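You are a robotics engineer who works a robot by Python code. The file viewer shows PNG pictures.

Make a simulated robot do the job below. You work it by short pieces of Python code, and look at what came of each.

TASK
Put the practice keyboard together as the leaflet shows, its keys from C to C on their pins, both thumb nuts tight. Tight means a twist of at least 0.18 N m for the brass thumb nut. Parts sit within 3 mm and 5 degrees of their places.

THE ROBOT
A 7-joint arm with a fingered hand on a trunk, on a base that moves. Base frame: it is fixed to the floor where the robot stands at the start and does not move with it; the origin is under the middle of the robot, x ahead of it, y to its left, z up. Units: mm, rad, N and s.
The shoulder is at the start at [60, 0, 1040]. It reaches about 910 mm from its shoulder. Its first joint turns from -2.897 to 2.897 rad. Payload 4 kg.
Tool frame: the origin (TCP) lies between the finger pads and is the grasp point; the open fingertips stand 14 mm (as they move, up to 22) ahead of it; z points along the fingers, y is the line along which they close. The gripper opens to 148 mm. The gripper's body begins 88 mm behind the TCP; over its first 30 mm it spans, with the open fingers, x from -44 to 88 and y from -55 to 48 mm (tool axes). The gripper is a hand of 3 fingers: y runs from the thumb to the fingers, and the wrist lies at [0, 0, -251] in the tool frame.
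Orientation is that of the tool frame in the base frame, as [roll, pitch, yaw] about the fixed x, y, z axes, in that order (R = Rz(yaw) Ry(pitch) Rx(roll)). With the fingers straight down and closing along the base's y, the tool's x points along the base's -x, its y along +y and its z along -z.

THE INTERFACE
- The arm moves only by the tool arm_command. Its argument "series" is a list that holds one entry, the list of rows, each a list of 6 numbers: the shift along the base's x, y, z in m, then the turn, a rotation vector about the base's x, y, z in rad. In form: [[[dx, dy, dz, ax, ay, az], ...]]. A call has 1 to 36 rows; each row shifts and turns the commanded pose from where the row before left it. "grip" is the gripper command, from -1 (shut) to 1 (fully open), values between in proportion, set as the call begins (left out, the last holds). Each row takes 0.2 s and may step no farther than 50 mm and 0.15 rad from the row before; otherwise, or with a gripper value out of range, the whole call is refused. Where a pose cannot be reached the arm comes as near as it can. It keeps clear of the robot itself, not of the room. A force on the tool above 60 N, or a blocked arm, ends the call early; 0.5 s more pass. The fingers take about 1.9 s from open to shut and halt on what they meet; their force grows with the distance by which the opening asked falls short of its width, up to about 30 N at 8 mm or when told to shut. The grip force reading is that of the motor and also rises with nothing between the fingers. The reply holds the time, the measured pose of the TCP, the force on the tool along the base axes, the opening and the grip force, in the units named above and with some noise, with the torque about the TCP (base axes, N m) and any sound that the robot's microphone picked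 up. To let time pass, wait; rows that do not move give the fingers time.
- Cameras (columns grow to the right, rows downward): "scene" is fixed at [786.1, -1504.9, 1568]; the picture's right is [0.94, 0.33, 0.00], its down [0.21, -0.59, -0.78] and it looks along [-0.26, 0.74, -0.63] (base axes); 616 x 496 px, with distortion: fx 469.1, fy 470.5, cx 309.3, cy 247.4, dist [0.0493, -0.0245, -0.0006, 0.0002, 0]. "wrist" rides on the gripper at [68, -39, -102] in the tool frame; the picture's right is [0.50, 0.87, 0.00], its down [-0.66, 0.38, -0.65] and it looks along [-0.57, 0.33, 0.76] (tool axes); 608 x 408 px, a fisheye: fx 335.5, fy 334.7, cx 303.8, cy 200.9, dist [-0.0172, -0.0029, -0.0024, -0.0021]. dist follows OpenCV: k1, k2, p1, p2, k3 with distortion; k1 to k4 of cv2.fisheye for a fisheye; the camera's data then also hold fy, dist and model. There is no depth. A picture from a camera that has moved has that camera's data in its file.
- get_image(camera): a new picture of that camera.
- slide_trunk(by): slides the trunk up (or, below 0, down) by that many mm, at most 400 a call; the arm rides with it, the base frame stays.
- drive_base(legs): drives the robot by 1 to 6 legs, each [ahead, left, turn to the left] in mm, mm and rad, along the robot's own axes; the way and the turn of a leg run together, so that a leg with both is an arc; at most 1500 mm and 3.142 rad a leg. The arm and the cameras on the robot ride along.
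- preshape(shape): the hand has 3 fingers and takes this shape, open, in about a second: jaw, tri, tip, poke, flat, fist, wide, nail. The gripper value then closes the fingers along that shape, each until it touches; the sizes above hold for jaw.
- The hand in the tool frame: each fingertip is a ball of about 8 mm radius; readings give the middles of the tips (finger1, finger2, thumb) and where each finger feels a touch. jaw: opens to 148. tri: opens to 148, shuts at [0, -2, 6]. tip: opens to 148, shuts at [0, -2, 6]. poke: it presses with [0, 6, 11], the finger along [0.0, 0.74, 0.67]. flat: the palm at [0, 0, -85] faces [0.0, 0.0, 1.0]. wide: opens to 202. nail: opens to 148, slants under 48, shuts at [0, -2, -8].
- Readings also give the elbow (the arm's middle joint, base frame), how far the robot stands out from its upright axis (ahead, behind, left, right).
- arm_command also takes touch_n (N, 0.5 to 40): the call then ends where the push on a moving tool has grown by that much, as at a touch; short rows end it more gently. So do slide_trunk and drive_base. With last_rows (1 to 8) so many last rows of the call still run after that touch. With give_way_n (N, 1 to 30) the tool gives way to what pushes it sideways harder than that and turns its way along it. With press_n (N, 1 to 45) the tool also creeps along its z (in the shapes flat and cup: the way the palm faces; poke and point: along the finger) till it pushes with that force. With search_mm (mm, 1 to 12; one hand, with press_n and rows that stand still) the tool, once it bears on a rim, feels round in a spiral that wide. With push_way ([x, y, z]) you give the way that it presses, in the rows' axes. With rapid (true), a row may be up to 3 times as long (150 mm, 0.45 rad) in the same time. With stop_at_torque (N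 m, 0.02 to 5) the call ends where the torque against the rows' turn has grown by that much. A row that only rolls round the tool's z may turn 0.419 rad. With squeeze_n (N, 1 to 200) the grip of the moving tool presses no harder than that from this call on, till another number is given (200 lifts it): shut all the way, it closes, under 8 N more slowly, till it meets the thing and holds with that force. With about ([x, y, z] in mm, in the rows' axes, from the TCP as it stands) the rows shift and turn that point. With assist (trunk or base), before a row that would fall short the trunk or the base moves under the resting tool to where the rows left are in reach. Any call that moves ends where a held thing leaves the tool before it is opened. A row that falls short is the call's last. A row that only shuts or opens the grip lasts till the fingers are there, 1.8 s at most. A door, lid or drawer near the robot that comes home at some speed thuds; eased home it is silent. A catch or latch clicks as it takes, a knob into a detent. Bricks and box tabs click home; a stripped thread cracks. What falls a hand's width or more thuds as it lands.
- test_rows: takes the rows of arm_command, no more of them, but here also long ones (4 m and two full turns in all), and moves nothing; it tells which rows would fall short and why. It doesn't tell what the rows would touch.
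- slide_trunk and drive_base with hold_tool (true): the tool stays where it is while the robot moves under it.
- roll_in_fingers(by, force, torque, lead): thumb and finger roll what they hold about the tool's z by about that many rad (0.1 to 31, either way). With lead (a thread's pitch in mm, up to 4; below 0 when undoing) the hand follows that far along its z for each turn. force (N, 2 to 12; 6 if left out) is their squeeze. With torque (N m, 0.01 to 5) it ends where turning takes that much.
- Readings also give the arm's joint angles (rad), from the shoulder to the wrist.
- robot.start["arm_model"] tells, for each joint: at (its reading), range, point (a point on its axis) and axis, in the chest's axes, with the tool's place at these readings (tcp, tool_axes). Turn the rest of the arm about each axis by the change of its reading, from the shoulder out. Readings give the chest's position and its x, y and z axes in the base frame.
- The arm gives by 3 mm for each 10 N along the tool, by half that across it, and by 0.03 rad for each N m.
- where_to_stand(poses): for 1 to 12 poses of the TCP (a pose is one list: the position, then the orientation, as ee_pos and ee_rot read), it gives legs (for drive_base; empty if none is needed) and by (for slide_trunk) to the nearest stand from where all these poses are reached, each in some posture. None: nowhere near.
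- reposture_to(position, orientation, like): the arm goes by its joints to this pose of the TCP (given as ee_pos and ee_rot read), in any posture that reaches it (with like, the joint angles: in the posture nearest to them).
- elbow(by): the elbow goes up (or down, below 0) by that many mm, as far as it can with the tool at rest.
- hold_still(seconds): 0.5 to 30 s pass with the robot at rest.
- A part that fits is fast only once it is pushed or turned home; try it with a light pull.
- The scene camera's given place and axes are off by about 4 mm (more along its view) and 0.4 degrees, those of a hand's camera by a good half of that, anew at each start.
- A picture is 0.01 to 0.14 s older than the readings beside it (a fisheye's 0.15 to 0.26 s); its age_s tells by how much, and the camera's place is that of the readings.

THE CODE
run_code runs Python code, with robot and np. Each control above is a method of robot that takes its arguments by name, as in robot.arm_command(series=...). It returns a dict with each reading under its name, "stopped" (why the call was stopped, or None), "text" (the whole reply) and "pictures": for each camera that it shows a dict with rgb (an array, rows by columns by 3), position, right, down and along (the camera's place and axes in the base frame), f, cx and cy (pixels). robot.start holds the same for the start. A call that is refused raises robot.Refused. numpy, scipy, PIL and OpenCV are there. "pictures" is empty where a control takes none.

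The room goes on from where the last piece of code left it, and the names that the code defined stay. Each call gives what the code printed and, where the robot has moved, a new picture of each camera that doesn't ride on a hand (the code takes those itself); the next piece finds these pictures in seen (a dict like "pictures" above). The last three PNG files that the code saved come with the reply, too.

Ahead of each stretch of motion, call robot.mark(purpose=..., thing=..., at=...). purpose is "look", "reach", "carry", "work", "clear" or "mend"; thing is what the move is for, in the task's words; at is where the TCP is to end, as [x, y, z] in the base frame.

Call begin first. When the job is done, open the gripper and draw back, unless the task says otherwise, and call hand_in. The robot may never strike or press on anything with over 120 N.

Request:
begin()

```text
The code runs in /workdir/runs/start0.
t: 0.0
ee_pos: [231.8, -320.8, 1167.2]
ee_rot: [-3.141, 0.0, 3.141]
wrist_force: [-0.7, -0.5, 0.2]
moment: [-0.01, -0.04, -0.01]
width: 148.2
gripper_force: 0.0
shape: jaw
fingertips: [[71.7, 41.4, 5.6], [-70.9, 41.4, 6.8], [-0.2, -81.7, 5.8]]
joint angles: [-0.773, -0.457, -1.353, 1.536, -0.45, 1.698, -2.189]
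elbow: [-18.4, -123.9, 1341.9]
trunk travel left (down, up): [-475.0, 115.0]
robot x, y, heading: [-0.2, 4.2, 0.003]
stands out: [315.0, 285.0, 310.0, 412.0]
chest position: [-1.1, 1.7, 1039.4]
chest axes: [[1.0, 0.0, 0.0], [0.0, 1.0, 0.0], [0.0, 0.0, 1.0]]
at 0 s; pictures: scene
```

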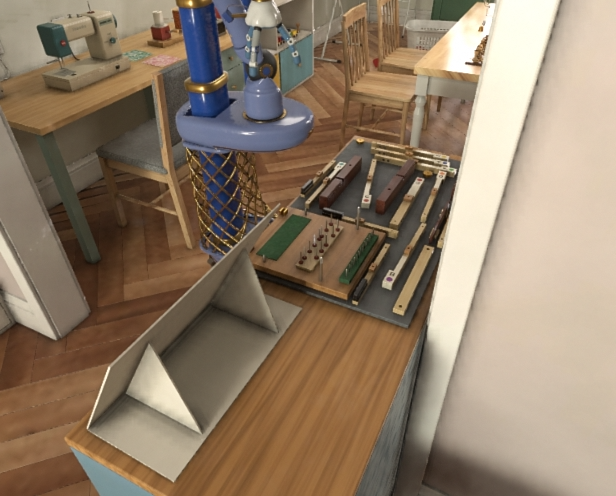

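```python
import cv2, json
from PIL import Image
print({k:v for k,v in robot.start.items() if k not in('pictures','text')})
print(robot.start['text'])
def save(p,name,scale=1,box=None):
    im=p['rgb'] if isinstance(p,dict) else p
    if box: im=im[box[1]:box[3],box[0]:box[2]]
    if scale!=1: im=cv2.resize(im,None,fx=scale,fy=scale,interpolation=cv2.INTER_CUBIC)
    Image.fromarray(im).save(name)
r=robot.get_image(camera='scene'); ps=r['pictures']['scene']
print({k:v for k,v in ps.items() if k!='rgb'})
r=robot.get_image(camera='wrist'); pw=r['pictures']['wrist']
print({k:v for k,v in pw.items() if k!='rgb'})
save(ps,'s.png',5,(230,120,480,340)); save(pw,'w.png',2)
```

```text
{'stopped': None, 't': 0.0, 'ee_pos': [231.8, -320.8, 1167.2], 'ee_rot': [-3.141, 0.0, 3.141], 'wrist_force': [-0.7, -0.5, 0.2], 'moment': [-0.01, -0.04, -0.01], 'width': 148.2, 'gripper_force': 0.0, 'shape': 'jaw', 'fingertips': [[71.7, 41.4, 5.6], [-70.9, 41.4, 6.8], [-0.2, -81.7, 5.8]], 'joint angles': [-0.773, -0.457, -1.353, 1.536, -0.45, 1.698, -2.189], 'elbow': [-18.4, -123.9, 1341.9], 'trunk travel left (down, up)': [-475.0, 115.0], 'robot x, y, heading': [-0.2, 4.2, 0.003], 'stands out': [315.0, 285.0, 310.0, 412.0], 'chest position': [-1.1, 1.7, 1039.4], 'chest axes': [[1.0, 0.0, 0.0], [0.0, 1.0, 0.0], [0.0, 0.0, 1.0]], 'arm_model': {'at': [-0.77248, -0.45797, -1.35246, 1.53502, -0.45012, 1.69873, -2.18829], 'range': [[-2.86234, 2.86234], [-1.46608, 2.05949], [-2.56563, 2.56563], [0.03491, 2.56563], [-2.86234, 2.86234], [-2.00713, 2.00713], [-3.00197, 3.00197]], 'point': [[60.0, 0.0, -161.7], [60.0, 0.0, 0.2], [28.1, -31.1, 90.8], [-16.6, -124.4, 305.6], [54.5, -194.4, 351.4], [232.3, -320.7, 379.5], [232.3, -320.7, 309.5]], 'axis': [[0.0, 0.0, -1.0], [-0.6979, 0.7162, 0.0], [-0.3166, -0.3085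, 0.897], [0.476, 0.7662, 0.4316], [0.8086, -0.5743, 0.1277], [0.579, 0.8153, 0.0], [0.0001, 0.0, -1.0]], 'slides': [False, False, False, False, False, False, False], 'tcp': [232.3, -320.7, 128.8], 'tool_axes': [[-1.0, 0.0, -0.0001], [0.0, 1.0, 0.0], [0.0001, 0.0, -1.0]]}}
t: 0.0
ee_pos: [231.8, -320.8, 1167.2]
ee_rot: [-3.141, 0.0, 3.141]
wrist_force: [-0.7, -0.5, 0.2]
moment: [-0.01, -0.04, -0.01]
width: 148.2
gripper_force: 0.0
shape: jaw
fingertips: [[71.7, 41.4, 5.6], [-70.9, 41.4, 6.8], [-0.2, -81.7, 5.8]]
joint angles: [-0.773, -0.457, -1.353, 1.536, -0.45, 1.698, -2.189]
elbow: [-18.4, -123.9, 1341.9]
trunk travel left (down, up): [-475.0, 115.0]
robot x, y, heading: [-0.2, 4.2, 0.003]
stands out: [315.0, 285.0, 310.0, 412.0]
chest position: [-1.1, 1.7, 1039.4]
chest axes: [[1.0, 0.0, 0.0], [0.0, 1.0, 0.0], [0.0, 0.0, 1.0]]
{'position': array([  786.1, -1504.9,  1568. ]), 'right': array([0.9441, 0.3296, 0.    ]), 'down': array([ 0.2063, -0.5911, -0.7798]), 'along': array([-0.257 ,  0.7362, -0.626 ]), 'f': 469.1, 'cx': 309.3, 'cy': 247.4, 'fy': 470.5, 'dist': array([ 0.0493, -0.0245, -0.0006,  0.0002,  0.    ]), 'model': 'radial', 'age_s': 0.075}
{'position': array([ 164.9, -360. , 1271.4]), 'right': array([-5.005e-01,  8.657e-01, -3.000e-04]), 'down': array([0.6538, 0.3781, 0.6554]), 'along': array([ 0.5675,  0.3278, -0.7553]), 'f': 335.5, 'cx': 303.8, 'cy': 200.9, 'fy': 334.7, 'dist': array([-0.0172, -0.0029, -0.0024, -0.0021]), 'model': 'fisheye', 'age_s': 0.17}
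at 0 s; pictures: s.png, w.png
```

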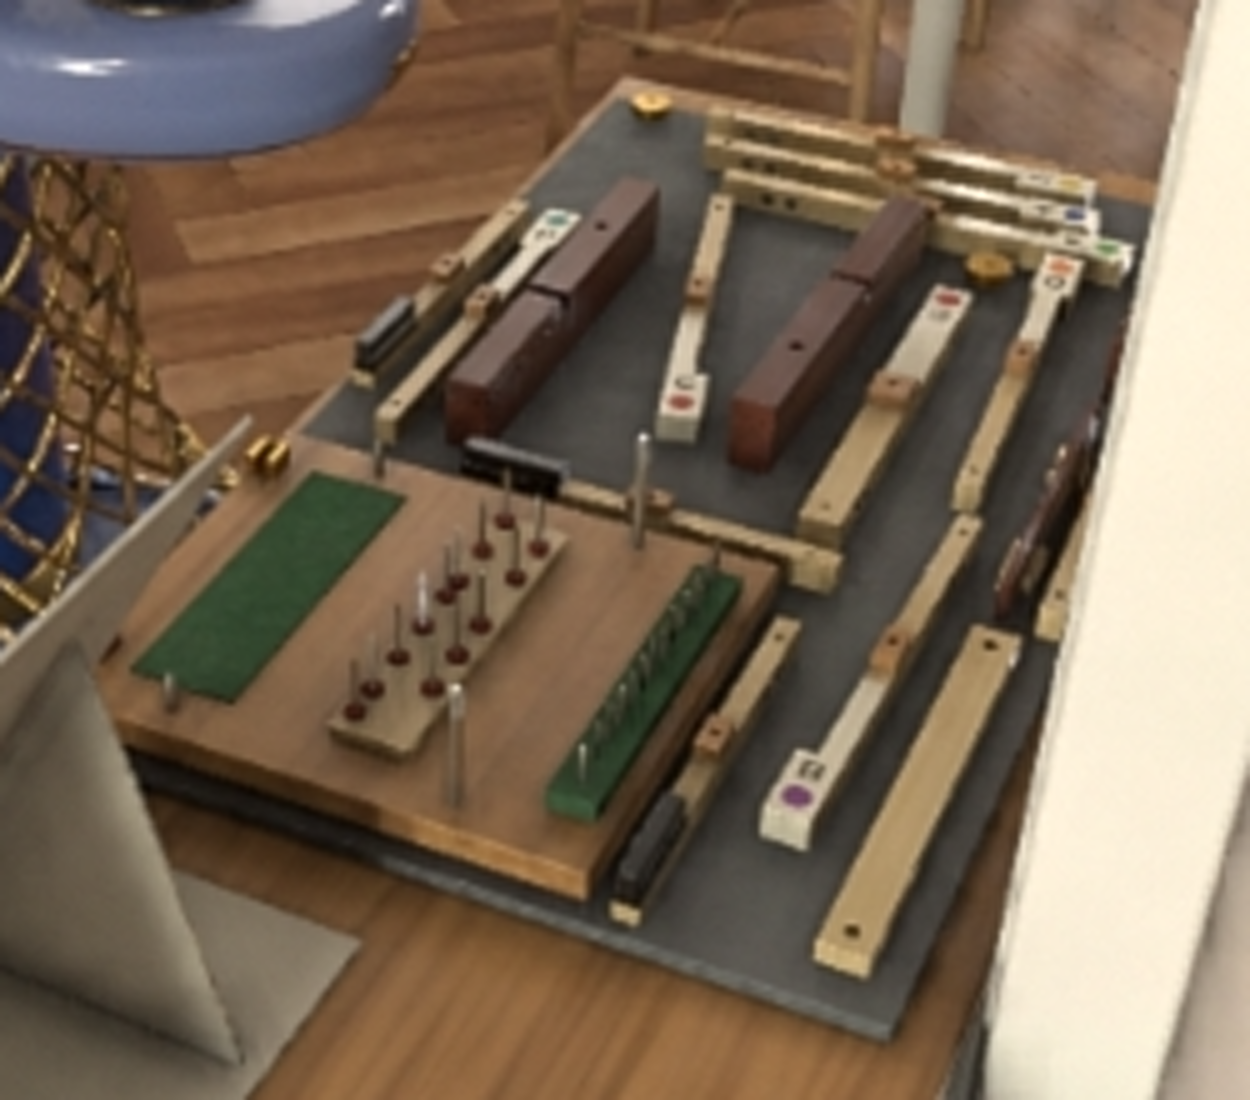

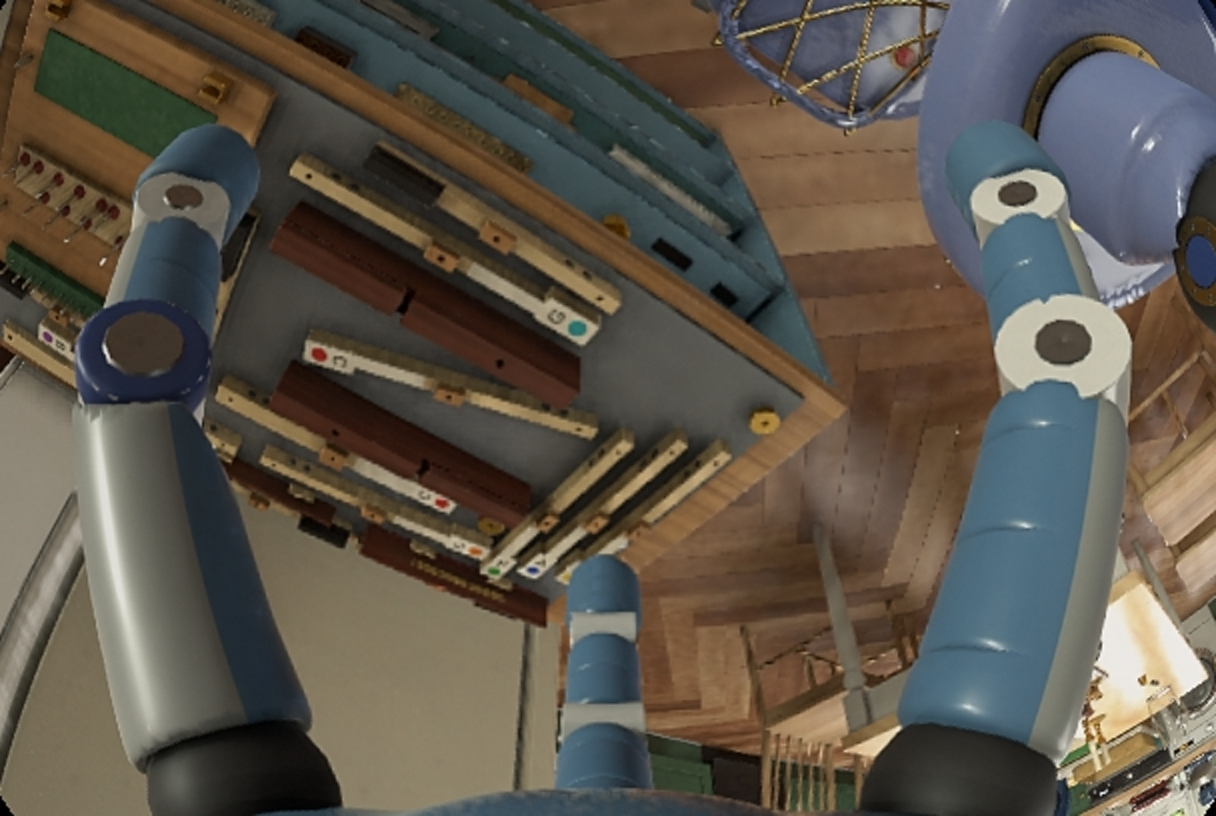

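```python
from scipy.spatial.transform import Rotation as Rot
from scipy.optimize import least_squares
np.set_printoptions(precision=2,suppress=True,linewidth=160)
def Kmat(p): return np.array([[p['f'],0,p['cx']],[0,p['fy'],p['cy']],[0,0,1.]])
def Rcam(p):
    R=np.array([p['right'],p['down'],p['along']],float).T
    u,s,vt=np.linalg.svd(R); return u@vt
def rays(p,uv):
    uv=np.asarray(uv,float).reshape(-1,2)
    if p['model']=='fisheye':
        x=(uv[:,0]-p['cx'])/p['f']; y=(uv[:,1]-p['cy'])/p['fy']; td=np.hypot(x,y)+1e-12; t=td.copy(); k=p['dist']
        for i in range(20): t=td/(1+k[0]*t**2+k[1]*t**4+k[2]*t**6+k[3]*t**8)
        d=np.c_[np.sin(t)*x/td,np.sin(t)*y/td,np.cos(t)]
    else:
        n=cv2.undistortPoints(uv.reshape(-1,1,2),Kmat(p),np.array(p['dist'])).reshape(-1,2)
        d=np.c_[n,np.ones(len(n))]; d/=np.linalg.norm(d,axis=1)[:,None]
    return d@Rcam(p).T
def proj(p,X):
    X=np.asarray(X,float).reshape(-1,3); c=(X-p['position'])@Rcam(p); k=p['dist']
    if p['model']=='fisheye':
        r=np.hypot(c[:,0],c[:,1])+1e-12; t=np.arctan2(r,c[:,2]); td=t*(1+k[0]*t**2+k[1]*t**4+k[2]*t**6+k[3]*t**8)
        td=np.where(t>1.45,10,td)
        return np.c_[p['f']*td*c[:,0]/r+p['cx'],p['fy']*td*c[:,1]/r+p['cy']]
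    x=c[:,0]/c[:,2]; y=c[:,1]/c[:,2]; r2=x*x+y*y; q=1+k[0]*r2+k[1]*r2**2+k[4]*r2**3
    return np.c_[p['f']*(x*q+2*k[2]*x*y+k[3]*(r2+2*x*x))+p['cx'],p['fy']*(y*q+k[2]*(r2+2*y*y)+2*k[3]*x*y)+p['cy']]
def onz(p,uv,z):
    d=rays(p,uv); t=(z-p['position'][2])/d[:,2]; return p['position']+d*t[:,None]
def tri(obs):
    A=np.zeros((3,3));b=np.zeros(3)
    for p,uv in obs:
        d=rays(p,uv)[0]; M=np.eye(3)-np.outer(d,d); A+=M; b+=M@p['position']
    X=np.linalg.solve(A,b); return X,[np.round(proj(p,X)[0]-uv,1) for p,uv in obs]
S=lambda u,v:((u+.5)/5-.5+230,(v+.5)/5-.5+120)
W=lambda u,v:((u+.5)/2-.5,(v+.5)/2-.5)
for n,a,b in [('nut',S(650,102),W(765,421)),('corner',S(628,78),W(845,408)),('Gdot',S(557,219),W(577,328)),('Cdot',S(681,402),W(319,354)),('C2',S(949,299),W(442,503)),('Fdot',S(1107,248),W(495,572)),('hole',S(601,226),W(499,363)),('felt',S(312,473),W(215,125))]:
    print(n,tri([(ps,a),(pw,b)]))
def ortho(p,z,x0,x1,y0,y1,s=2,grid=50):
    # picture: up = +x, left = +y
    xs=np.arange(x1,x0,-1/s); ys=np.arange(y1,y0,-1/s)
    XX,YY=np.meshgrid(xs,ys,indexing='ij')
    uv=proj(p,np.c_[XX.ravel(),YY.ravel(),np.full(XX.size,z)]).astype(np.float32).reshape(*XX.shape,2)
    im=cv2.remap(p['rgb'],uv[...,0],uv[...,1],cv2.INTER_CUBIC)
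    if grid:
        for x in np.arange(np.ceil(x0/grid)*grid,x1,grid):
            v=int(round((x1-x)*s)); im[max(v,0):v+1,::6]=(0,255,255); cv2.putText(im,str(int(x)),(2,v-2),0,.45,(255,255,0),1)
        for y in np.arange(np.ceil(y0/grid)*grid,y1,grid):
            u=int(round((y1-y)*s)); im[::6,max(u,0):u+1]=(0,255,255); cv2.putText(im,str(int(y)),(u+2,12),0,.45,(255,255,0),1)
    return im
save(ps,'s2.png',2)
```

```text
nut (array([450.72, -27.37, 830.31]), [array([-1.3,  1.4]), array([0.5, 3.4])])
corner (array([413.88,  53.6 , 804.89]), [array([-1.5,  1.7]), array([0.5, 4. ])])
Gdot (array([ 440.4 , -228.25,  842.12]), [array([-1.8,  1.4]), array([0.4, 4.4])])
Cdot (array([ 566.7 , -411.25,  845.98]), [array([-1.7,  1.3]), array([0.4, 3.3])])
C2 (array([ 691.29, -248.9 ,  844.92]), [array([-1.1,  1.2]), array([0.3, 2.3])])
Fdot (array([ 773.69, -155.55,  845.19]), [array([-0.7,  1. ]), array([0.2, 1.5])])
hole (array([ 481.19, -273.66,  868.71]), [array([-1.5,  1.3]), array([0.4, 3.8])])
felt (array([ 398.44, -547.65,  851.44]), [array([-1.6,  0.5]), array([0.3, 3. ])])
at 0 s; pictures: s2.png
```

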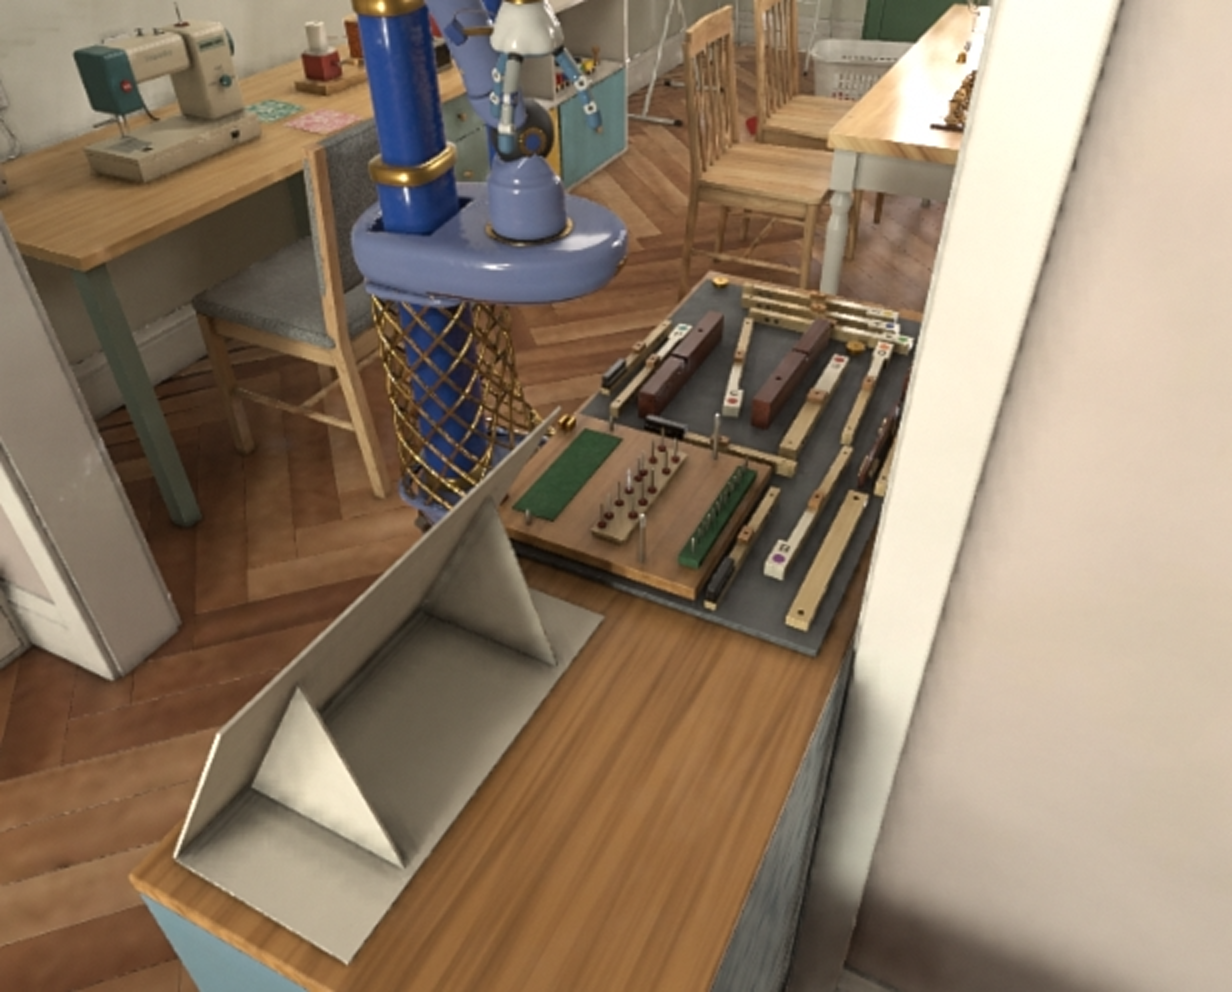

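```python
save(ortho(ps,830,250,1000,-1500,100,s=0.8,grid=100),'o1.png')
save(ortho(pw,840,300,1000,-800,100,s=1.4,grid=100),'o2.png')
for n,uv in [('standA',(175,857)),('standB',(346,962)),('standC',(604,616)),('tcorner',(131,877))]:
    print(n,onz(ps,W(*uv),820))
for uv in [(217,736),(559,408)]:
    for z in (950,1000,1050,1100,1150): print(uv,onz(ps,W(*uv),z))
```

```text
standA [[  283.35 -1214.27   820.  ]]
standB [[  468.99 -1243.82   820.  ]]
standC [[ 532.9 -829.9  820. ]]
tcorner [[  261.   -1240.68   820.  ]]
(217, 736) [[  331.85 -1169.79   950.  ]]
(217, 736) [[  368.61 -1196.91  1000.  ]]
(217, 736) [[  405.36 -1224.02  1050.  ]]
(217, 736) [[  442.11 -1251.13  1100.  ]]
(217, 736) [[  478.86 -1278.24  1150.  ]]
(559, 408) [[ 410.47 -645.66  950.  ]]
(559, 408) [[ 440.86 -715.18 1000.  ]]
(559, 408) [[ 471.25 -784.69 1050.  ]]
(559, 408) [[ 501.64 -854.21 1100.  ]]
(559, 408) [[ 532.03 -923.73 1150.  ]]
at 0 s; pictures: o1.png, o2.png
```

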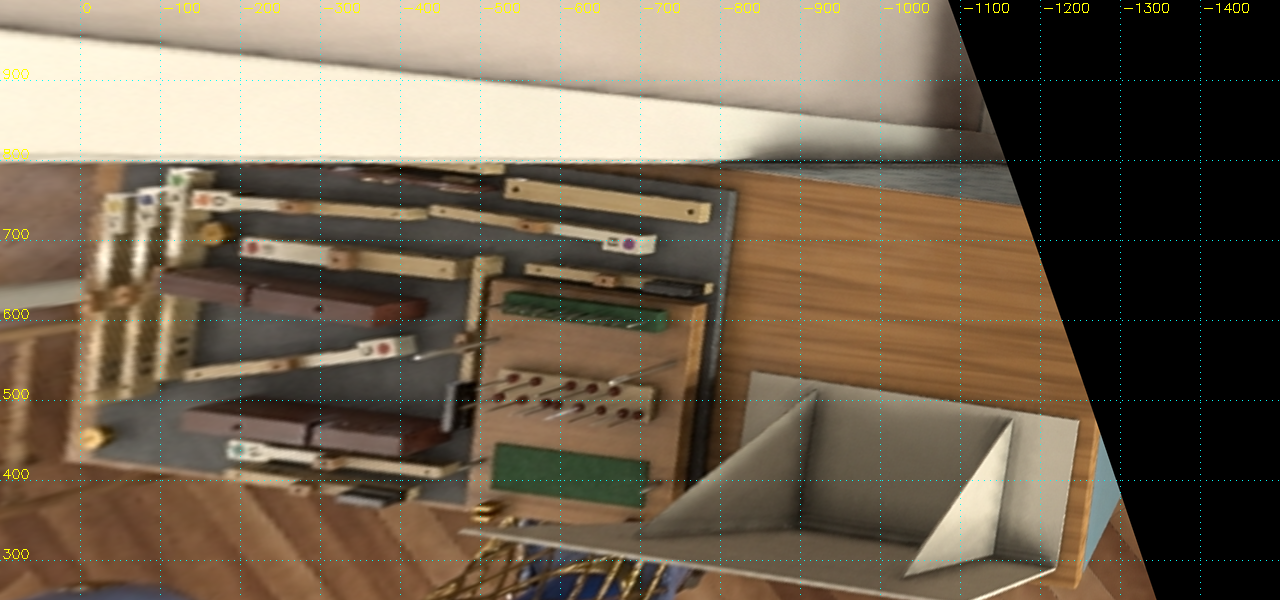

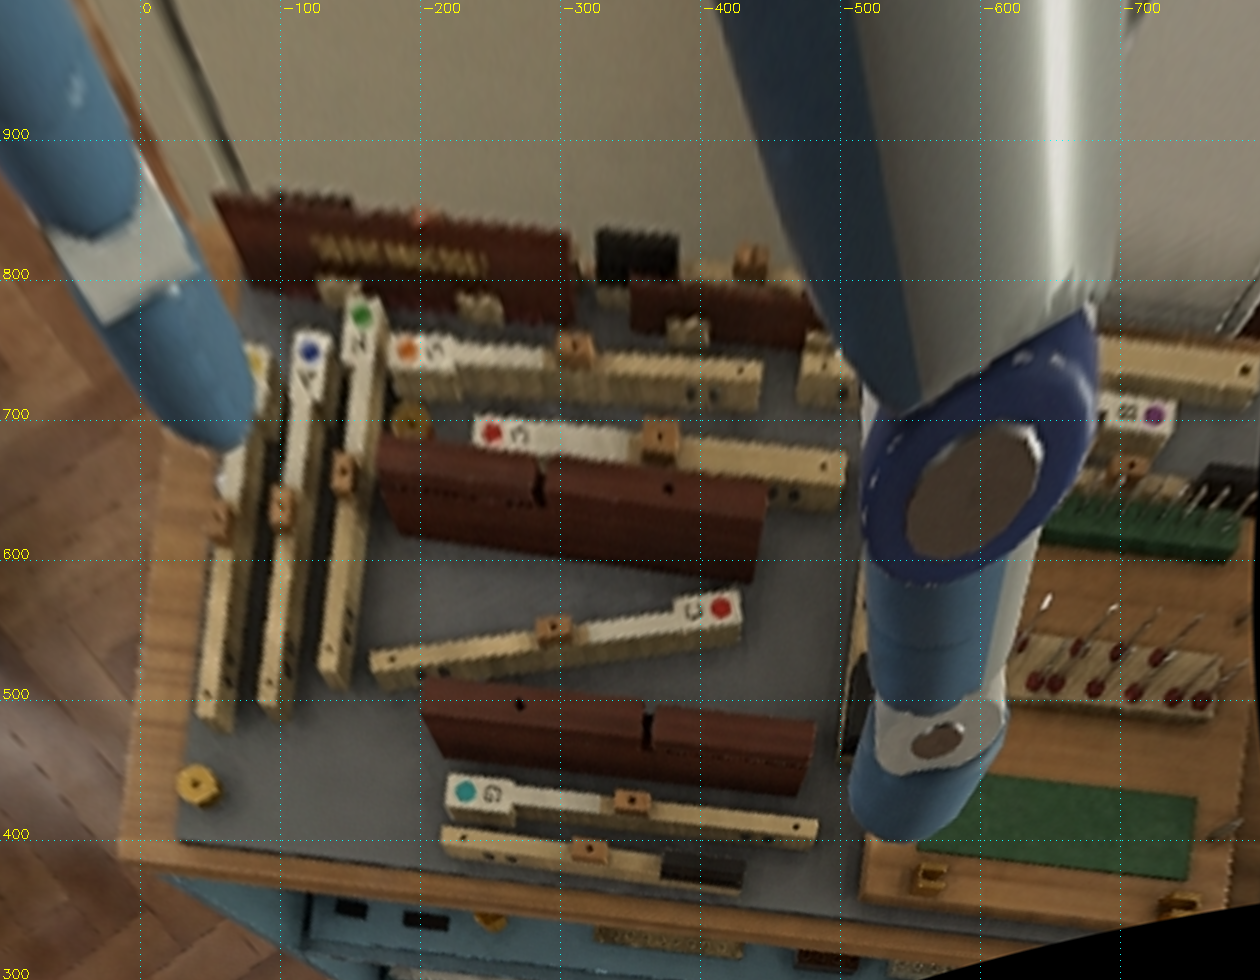

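```python
for n,uv in [('chairleg',(380,497)),('chairleg2',(245,452)),('tableleg',(188,527)),('door',(120,680)),('door2',(180,628)),('base',(405,505)),('base2',(425,530))]:
    print(n,onz(ps,W(*uv),0))
def Rdown(yaw,tilt=0,tdir=None):
    R=Rot.from_euler('z',yaw)*Rot.from_euler('xyz',[np.pi,0,np.pi])
    if tilt:
        tdir=yaw if tdir is None else tdir
        R=Rot.from_rotvec(tilt*np.array([np.sin(tdir),-np.cos(tdir),0]))*R
    return R
def pose6(p,R): return [float(v) for v in list(p)+list(R.as_euler('xyz'))]
for ps_ in ([pose6([500,-640,880],Rdown(-.115))],[pose6([800,-420,870],Rdown(-.115))],[pose6([800,-420,870],Rdown(-.115,.4))],[pose6([800,-200,870],Rdown(-.115,.4)),pose6([750,-670,850],Rdown(-.115,.4)),pose6([450,-30,850],Rdown(-.115))],[pose6([740,-310,860],Rdown(-.115)),pose6([500,-640,880],Rdown(-.115))]):
    try: print(robot.where_to_stand(poses=ps_)['text'])
    except Exception as e: print(e)
save(ps,'s.png',5,(170,200,310,300))
```

```text
chairleg [[-454.73  122.86    0.  ]]
chairleg2 [[-914.09  175.14    0.  ]]
tableleg [[-849.06 -143.33    0.  ]]
door [[-652.23 -600.46    0.  ]]
door2 [[-634.17 -436.5     0.  ]]
base [[-375.75  115.05    0.  ]]
base2 [[-278.06   43.09    0.  ]]
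legs: [[75.0, -300.0, 0.0]]
by: 0.0
legs: None
by: None
legs: [[75.0, -300.0, 0.0]]
by: 0.0
legs: [[75.0, -300.0, 0.0], [0.0, 0.0, -0.262]]
by: 0.0
legs: [[75.0, -300.0, 0.0]]
by: 0.0
at 0 s; pictures: scene, s.png
```

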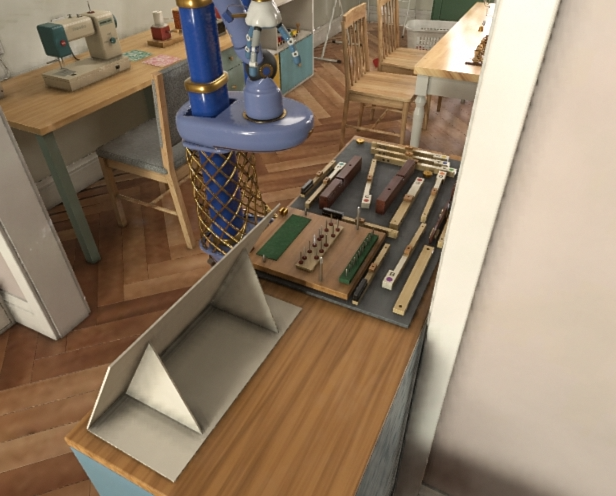

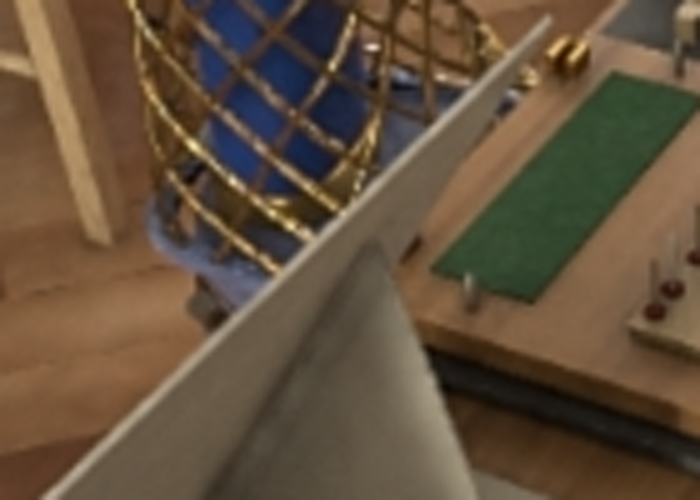

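```python
for z in (100,200,300):
    print(z,onz(pw,[W(850,128),W(775,100),W(720,45),W(920,95)],z))
print(onz(pw,[W(920,150),W(930,220),W(960,275),W(935,60)],820))
print(onz(pw,[W(720,140),W(560,40),W(505,0)],0))
print(onz(pw,[W(845,408),W(500,170),W(240,5)],820))
save(ortho(pw,150,-100,600,-500,300,s=1.2,grid=100),'o2.png')
for P in ([pose6([770,-420,870],Rdown(-.115))],[pose6([780,-420,870],Rdown(-.115))],[pose6([790,-200,870],Rdown(-.115))],[pose6([810,-200,870],Rdown(-.115))],[pose6([750,-670,850],Rdown(-.115))],[pose6([700,-670,850],Rdown(-.115))]):
    print(P[0][:3],robot.where_to_stand(poses=P)['text'])
```

```text
100 [[237.22 198.81 100.  ]
 [276.81  48.03 100.  ]
 [246.42 -92.   100.  ]
 [ 97.7  270.99 100.  ]]
200 [[ 231.05  151.1   200.  ]
 [ 267.26   13.19  200.  ]
 [ 239.46 -114.88  200.  ]
 [ 103.44  217.12  200.  ]]
300 [[ 224.88  103.4   300.  ]
 [ 257.7   -21.64  300.  ]
 [ 232.5  -137.76  300.  ]
 [ 109.18  163.26  300.  ]]
[[ 172.23  -87.89  820.  ]
 [ 211.07  -39.51  820.  ]
 [ 231.27   22.1   820.  ]
 [ 110.35 -124.76  820.  ]]
[[ 417.21   39.68    0.  ]
 [ 397.88 -328.05    0.  ]
 [ 374.5  -455.52    0.  ]]
[[ 398.85   32.05  820.  ]
 [ 352.34 -340.83  820.  ]
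 [ 313.09 -572.82  820.  ]]
[770.0, -420.0, 870.0] legs: None
by: None
[780.0, -420.0, 870.0] legs: None
by: None
[790.0, -200.0, 870.0] legs: [[600.0, 300.0, 0.0]]
by: 0.0
[810.0, -200.0, 870.0] legs: [[600.0, 300.0, 0.0]]
by: 0.0
[750.0, -670.0, 850.0] legs: None
by: None
[700.0, -670.0, 850.0] legs: None
by: None
at 0 s; pictures: scene, o2.png
```

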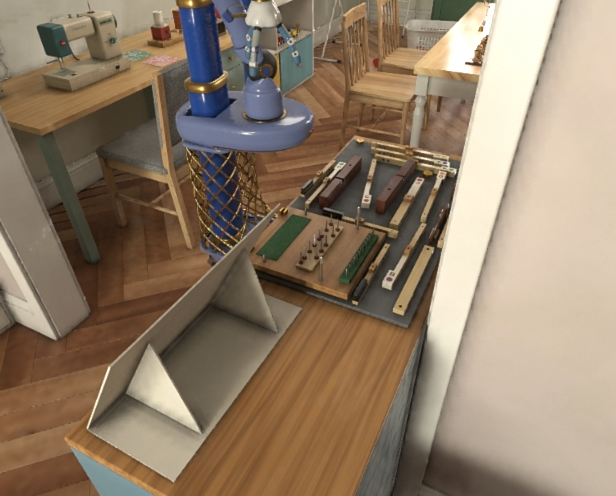

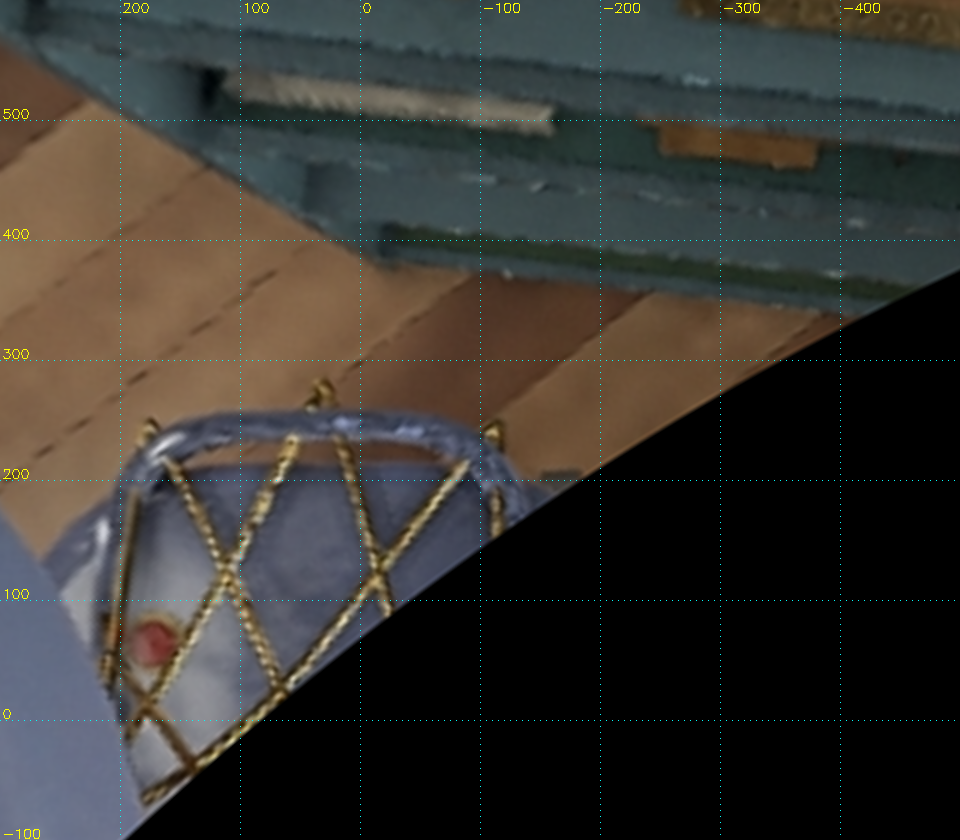

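```python
from scipy.spatial.transform import Slerp
from scipy.interpolate import PchipInterpolator
ST={'r':robot.start}
def upd(r,show=True):
    ST['r']=r
    if show: print({k:r[k] for k in ('t','stopped','ee_pos','ee_rot','wrist_force','moment','width','gripper_force') if k in r})
    return r
def cur():
    r=ST['r']; return np.array(r['ee_pos'],float),Rot.from_euler('xyz',r['ee_rot'])
PICS={}
def snap(name=None,n=1,cam='wrist'):
    rs=[robot.get_image(camera=cam) for i in range(n)]
    p=dict(rs[-1]['pictures'][cam])
    if n>1:
        p['rgb']=np.mean([r['pictures'][cam]['rgb'].astype(float) for r in rs],0).round().astype(np.uint8)
        for k in ('position','right','down','along'): p[k]=np.mean([r['pictures'][cam][k] for r in rs],0)
    p['reads']=[{k:v for k,v in r.items() if k not in('pictures',)} for r in rs]
    if name: PICS[name]=p
    return p
robot.mark(purpose='reach',thing='the keyboard parts on the table',at=[261,-712,1167])
r=upd(robot.drive_base(legs=[[84,-368,-0.113]]))
print(r['text'])
p=snap('a1',3); print(p['reads'][-1]); save(p,'w.png',2)
```

```text
{'t': 2.8, 'stopped': None, 'ee_pos': [254.8, -720.3, 1168.3], 'ee_rot': [-3.141, 0.0, 3.031], 'wrist_force': [-1.0, -1.0, 0.6], 'moment': [0.02, -0.01, -0.01], 'width': 148.2, 'gripper_force': 0.0}
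t: 2.8
ee_pos: [254.8, -720.3, 1168.3]
ee_rot: [-3.141, 0.0, 3.031]
wrist_force: [-1.0, -1.0, 0.6]
moment: [0.02, -0.01, -0.01]
width: 148.2
gripper_force: 0.0
shape: jaw
fingertips: [[71.7, 41.4, 5.6], [-70.9, 41.4, 6.8], [-0.2, -81.7, 5.8]]
joint angles: [-0.773, -0.457, -1.353, 1.536, -0.45, 1.698, -2.189]
elbow: [30.5, -498.2, 1343.5]
trunk travel left (down, up): [-475.0, 115.0]
robot x, y, heading: [59.1, -371.6, -0.117]
stands out: [315.0, 322.0, 317.0, 412.0]
chest position: [59.6, -374.7, 1039.7]
chest axes: [[0.9936, -0.1126, 0.0], [0.1126, 0.9936, 0.0002], [-0.0001, -0.0002, 1.0]]
{'stopped': None, 'text': 'taken', 'taken': ''}
at 3 s; pictures: scene, w.png
```

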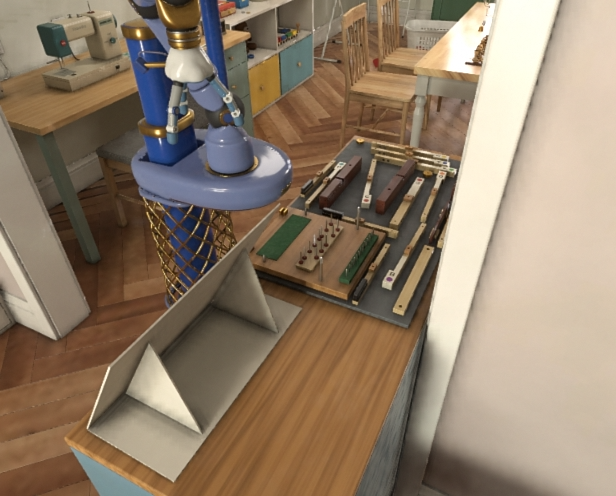

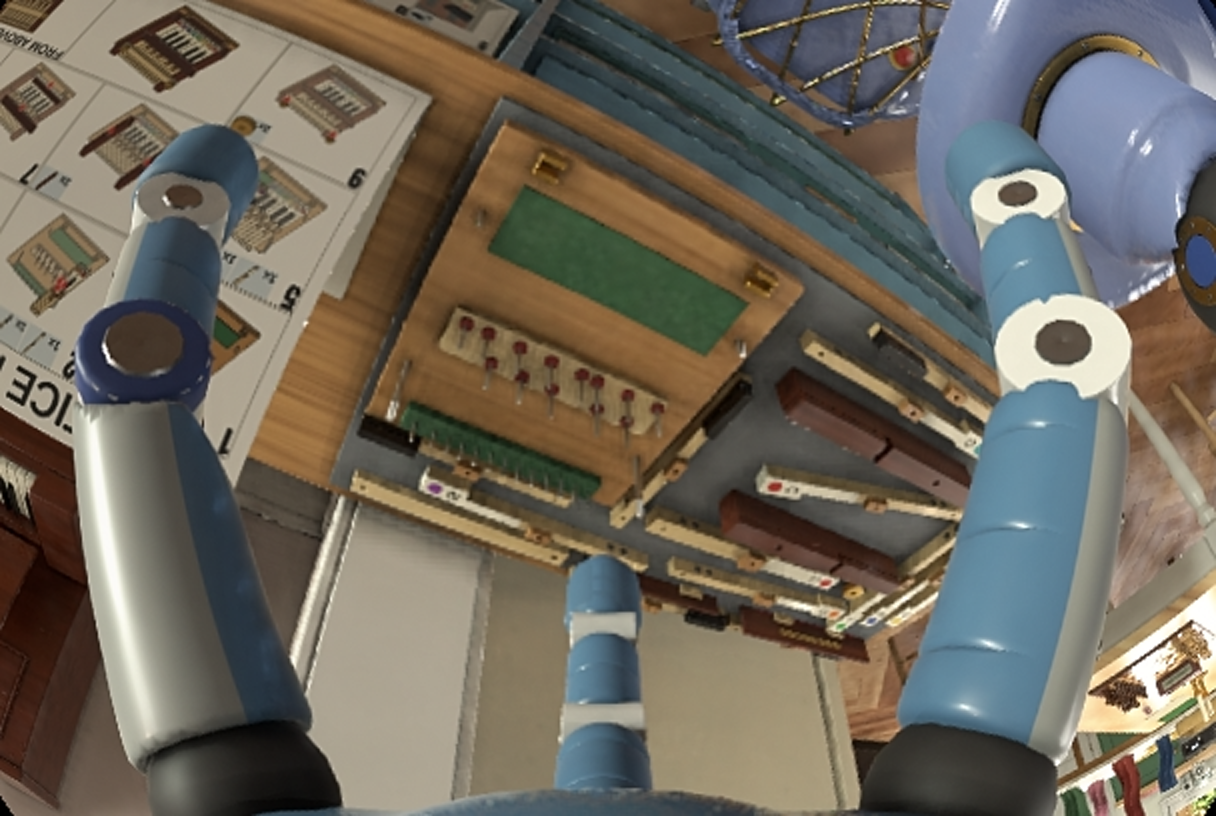

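```python
p=PICS['a1']
print(onz(p,W(431,98),822))
print(tri([(ps,W(559,408)),(p,W(236,488))]))
print(tri([(pw,W(319,354)),(p,W(775,487))]))
print(tri([(pw,W(52,28)),(p,W(526,184))]))
print(tri([(pw,W(36,92)),(p,W(488,248))]))
print(tri([(pw,W(274,92)),(p,W(802,287))]))
print(onz(p,[W(510,68),W(700,178),W(900,300)],820))
def rows_path(wps,speed=40,rspeed=0.12,start=None,ease=True,nmin=2):
    # wps: list of (pos,Rot); smooth path through them; returns rows
    p0,R0=start if start is not None else cur()
    P=np.array([p0]+[np.array(w[0],float) for w in wps]); Rs=Rot.concatenate([R0]+[w[1] for w in wps])
    seg=[max(np.linalg.norm(P[i+1]-P[i])/speed,(Rs[i+1]*Rs[i].inv()).magnitude()/rspeed,1e-3) for i in range(len(wps))]
    T=np.r_[0,np.cumsum(seg)]
    fp=PchipInterpolator(T,P) if len(wps)>1 else (lambda t:P[0]+np.outer(np.atleast_1d(t)/T[-1],P[1]-P[0]))
    fr=Slerp(T,Rs)
    n=max(nmin,int(np.ceil(T[-1]))+(1 if ease else 0))
    while True:
        w=np.ones(n)
        if ease and n>=3: w[0]=.55; w[-1]=.4
        if ease and n>=6: w[0]=.45; w[1]=.85; w[-1]=.3; w[-2]=.7
        t=np.clip(np.r_[0,np.cumsum(w)]/w.sum()*T[-1],0,T[-1])
        pp=fp(t); rr=fr(t)
        rows=np.c_[np.diff(pp,axis=0)/1000,(rr[1:]*rr[:-1].inv()).as_rotvec()]
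        if np.linalg.norm(rows[:,:3],axis=1).max()<=.0495 and np.linalg.norm(rows[:,3:],axis=1).max()<=.148: return rows.tolist()
        n+=1
def test(rows):
    t=robot.test_rows(series=[rows]); print(len(rows),t['text']); return t
def run(rows,show=True,**kw):
    for i in range(0,len(rows),36):
        r=upd(robot.arm_command(series=[rows[i:i+36]],**kw),show and i+36>=len(rows))
        if r['stopped']: print('STOPPED',r['stopped']); break
    return r
CAMT=np.array([68,-39,-102.])
```

```text
[[ 333.89 -816.9   822.  ]]
(array([ 482.03, -828.19, 1071.45]), [array([-3.8,  3.6]), array([3.6, 8.7])])
(array([ 554.55, -413.29,  848.51]), [array([ 0.4, -1.2]), array([-0.3,  1.1])])
(array([ 362.72, -733.08,  850.81]), [array([ 0.6, -1.4]), array([-0.5,  1.7])])
(array([ 421.48, -741.23,  849.2 ]), [array([ 0.8, -2. ]), array([-0.7,  2.3])])
(array([ 356.79, -514.05,  842.38]), [array([ 0.1, -0.3]), array([-0.1,  0.2])])
[[ 295.59 -772.82  820.  ]
 [ 318.84 -619.86  820.  ]
 [ 337.05 -415.79  820.  ]]
at 3 s; pictures: none, as the robot has not moved
```

```python
def look_pose(cam,az,el):
    # el: angle of the optical axis from straight down
    R=Rdown(az-np.radians(30),el-np.radians(40.9),az)
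    return np.array(cam,float)-R.apply(CAMT),R
P,R=look_pose([118,-975,1095],-0.2,np.radians(68))
print(P,R.as_euler('xyz'),R.apply([-.5675,.3278,.7553]))
rows=rows_path([(P,R)]); test(rows)
```

```text
[ 231.89 -998.32 1039.91] [2.89 0.41 2.37] [ 0.91 -0.18 -0.37]
9 every row is in reach
fingertips at the last pose, as now bent (base frame): [[214.0, -921.0, 1016.0], [307.0, -1013.0, 1072.0], [185.0, -1061.0, 1016.0]]
at 3 s; pictures: scene
```

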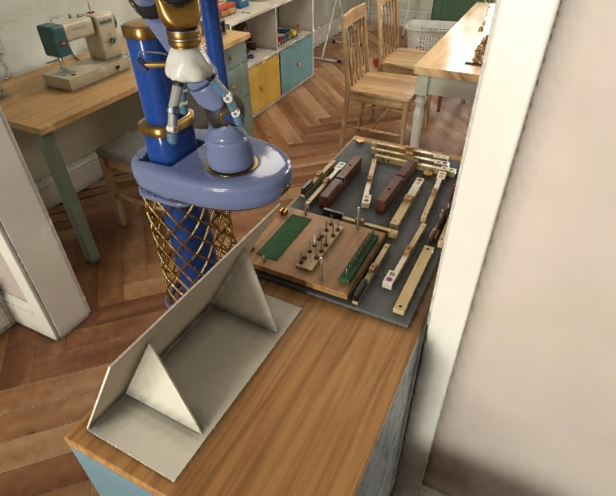

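```python
robot.mark(purpose='look',thing='the leaflet',at=[float(v) for v in P])
r=run(rows); print(r['joint angles'],r['chest position'])
p=snap('leaf',8); save(p['rgb'][::-1,::-1].copy(),'w.png',2.5)
```

```text
{'t': 5.1, 'stopped': None, 'ee_pos': [232.9, -996.6, 1040.5], 'ee_rot': [2.887, 0.408, 2.364], 'wrist_force': [-0.4, -0.1, 0.8], 'moment': [0.02, 0.0, -0.01], 'width': 148.2, 'gripper_force': 0.0}
[-1.267, -1.058, -1.859, 0.829, -0.609, 1.457, -2.028] [59.5, -374.3, 1039.7]
at 5 s; pictures: scene, w.png
```

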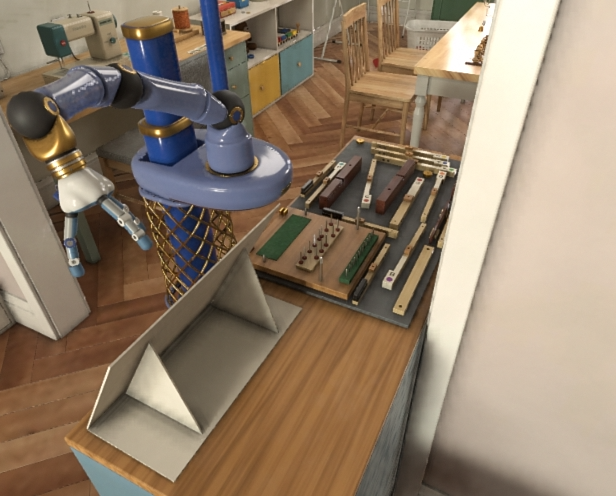

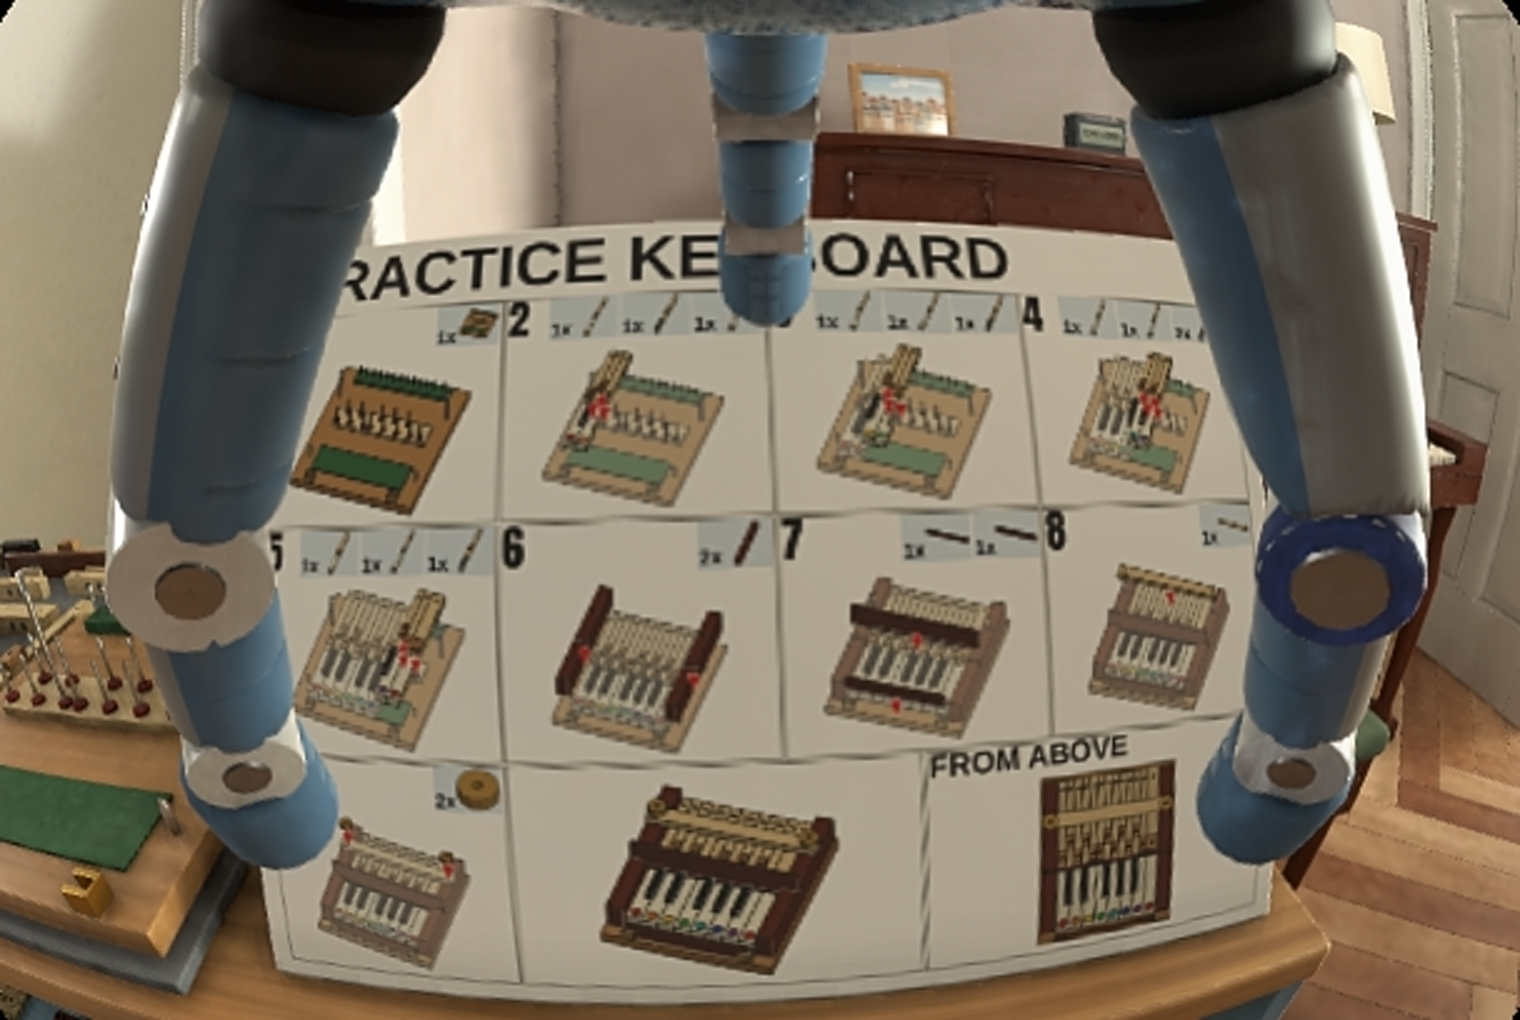

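```python
im=PICS['leaf']['rgb'][::-1,::-1].copy()
save(im,'l1.png',5,(200,110,505,210)); save(im,'l2.png',4,(110,200,505,310)); save(im,'l3.png',4,(120,295,490,400))
```

```text
at 5 s; pictures: l1.png, l2.png, l3.png
```

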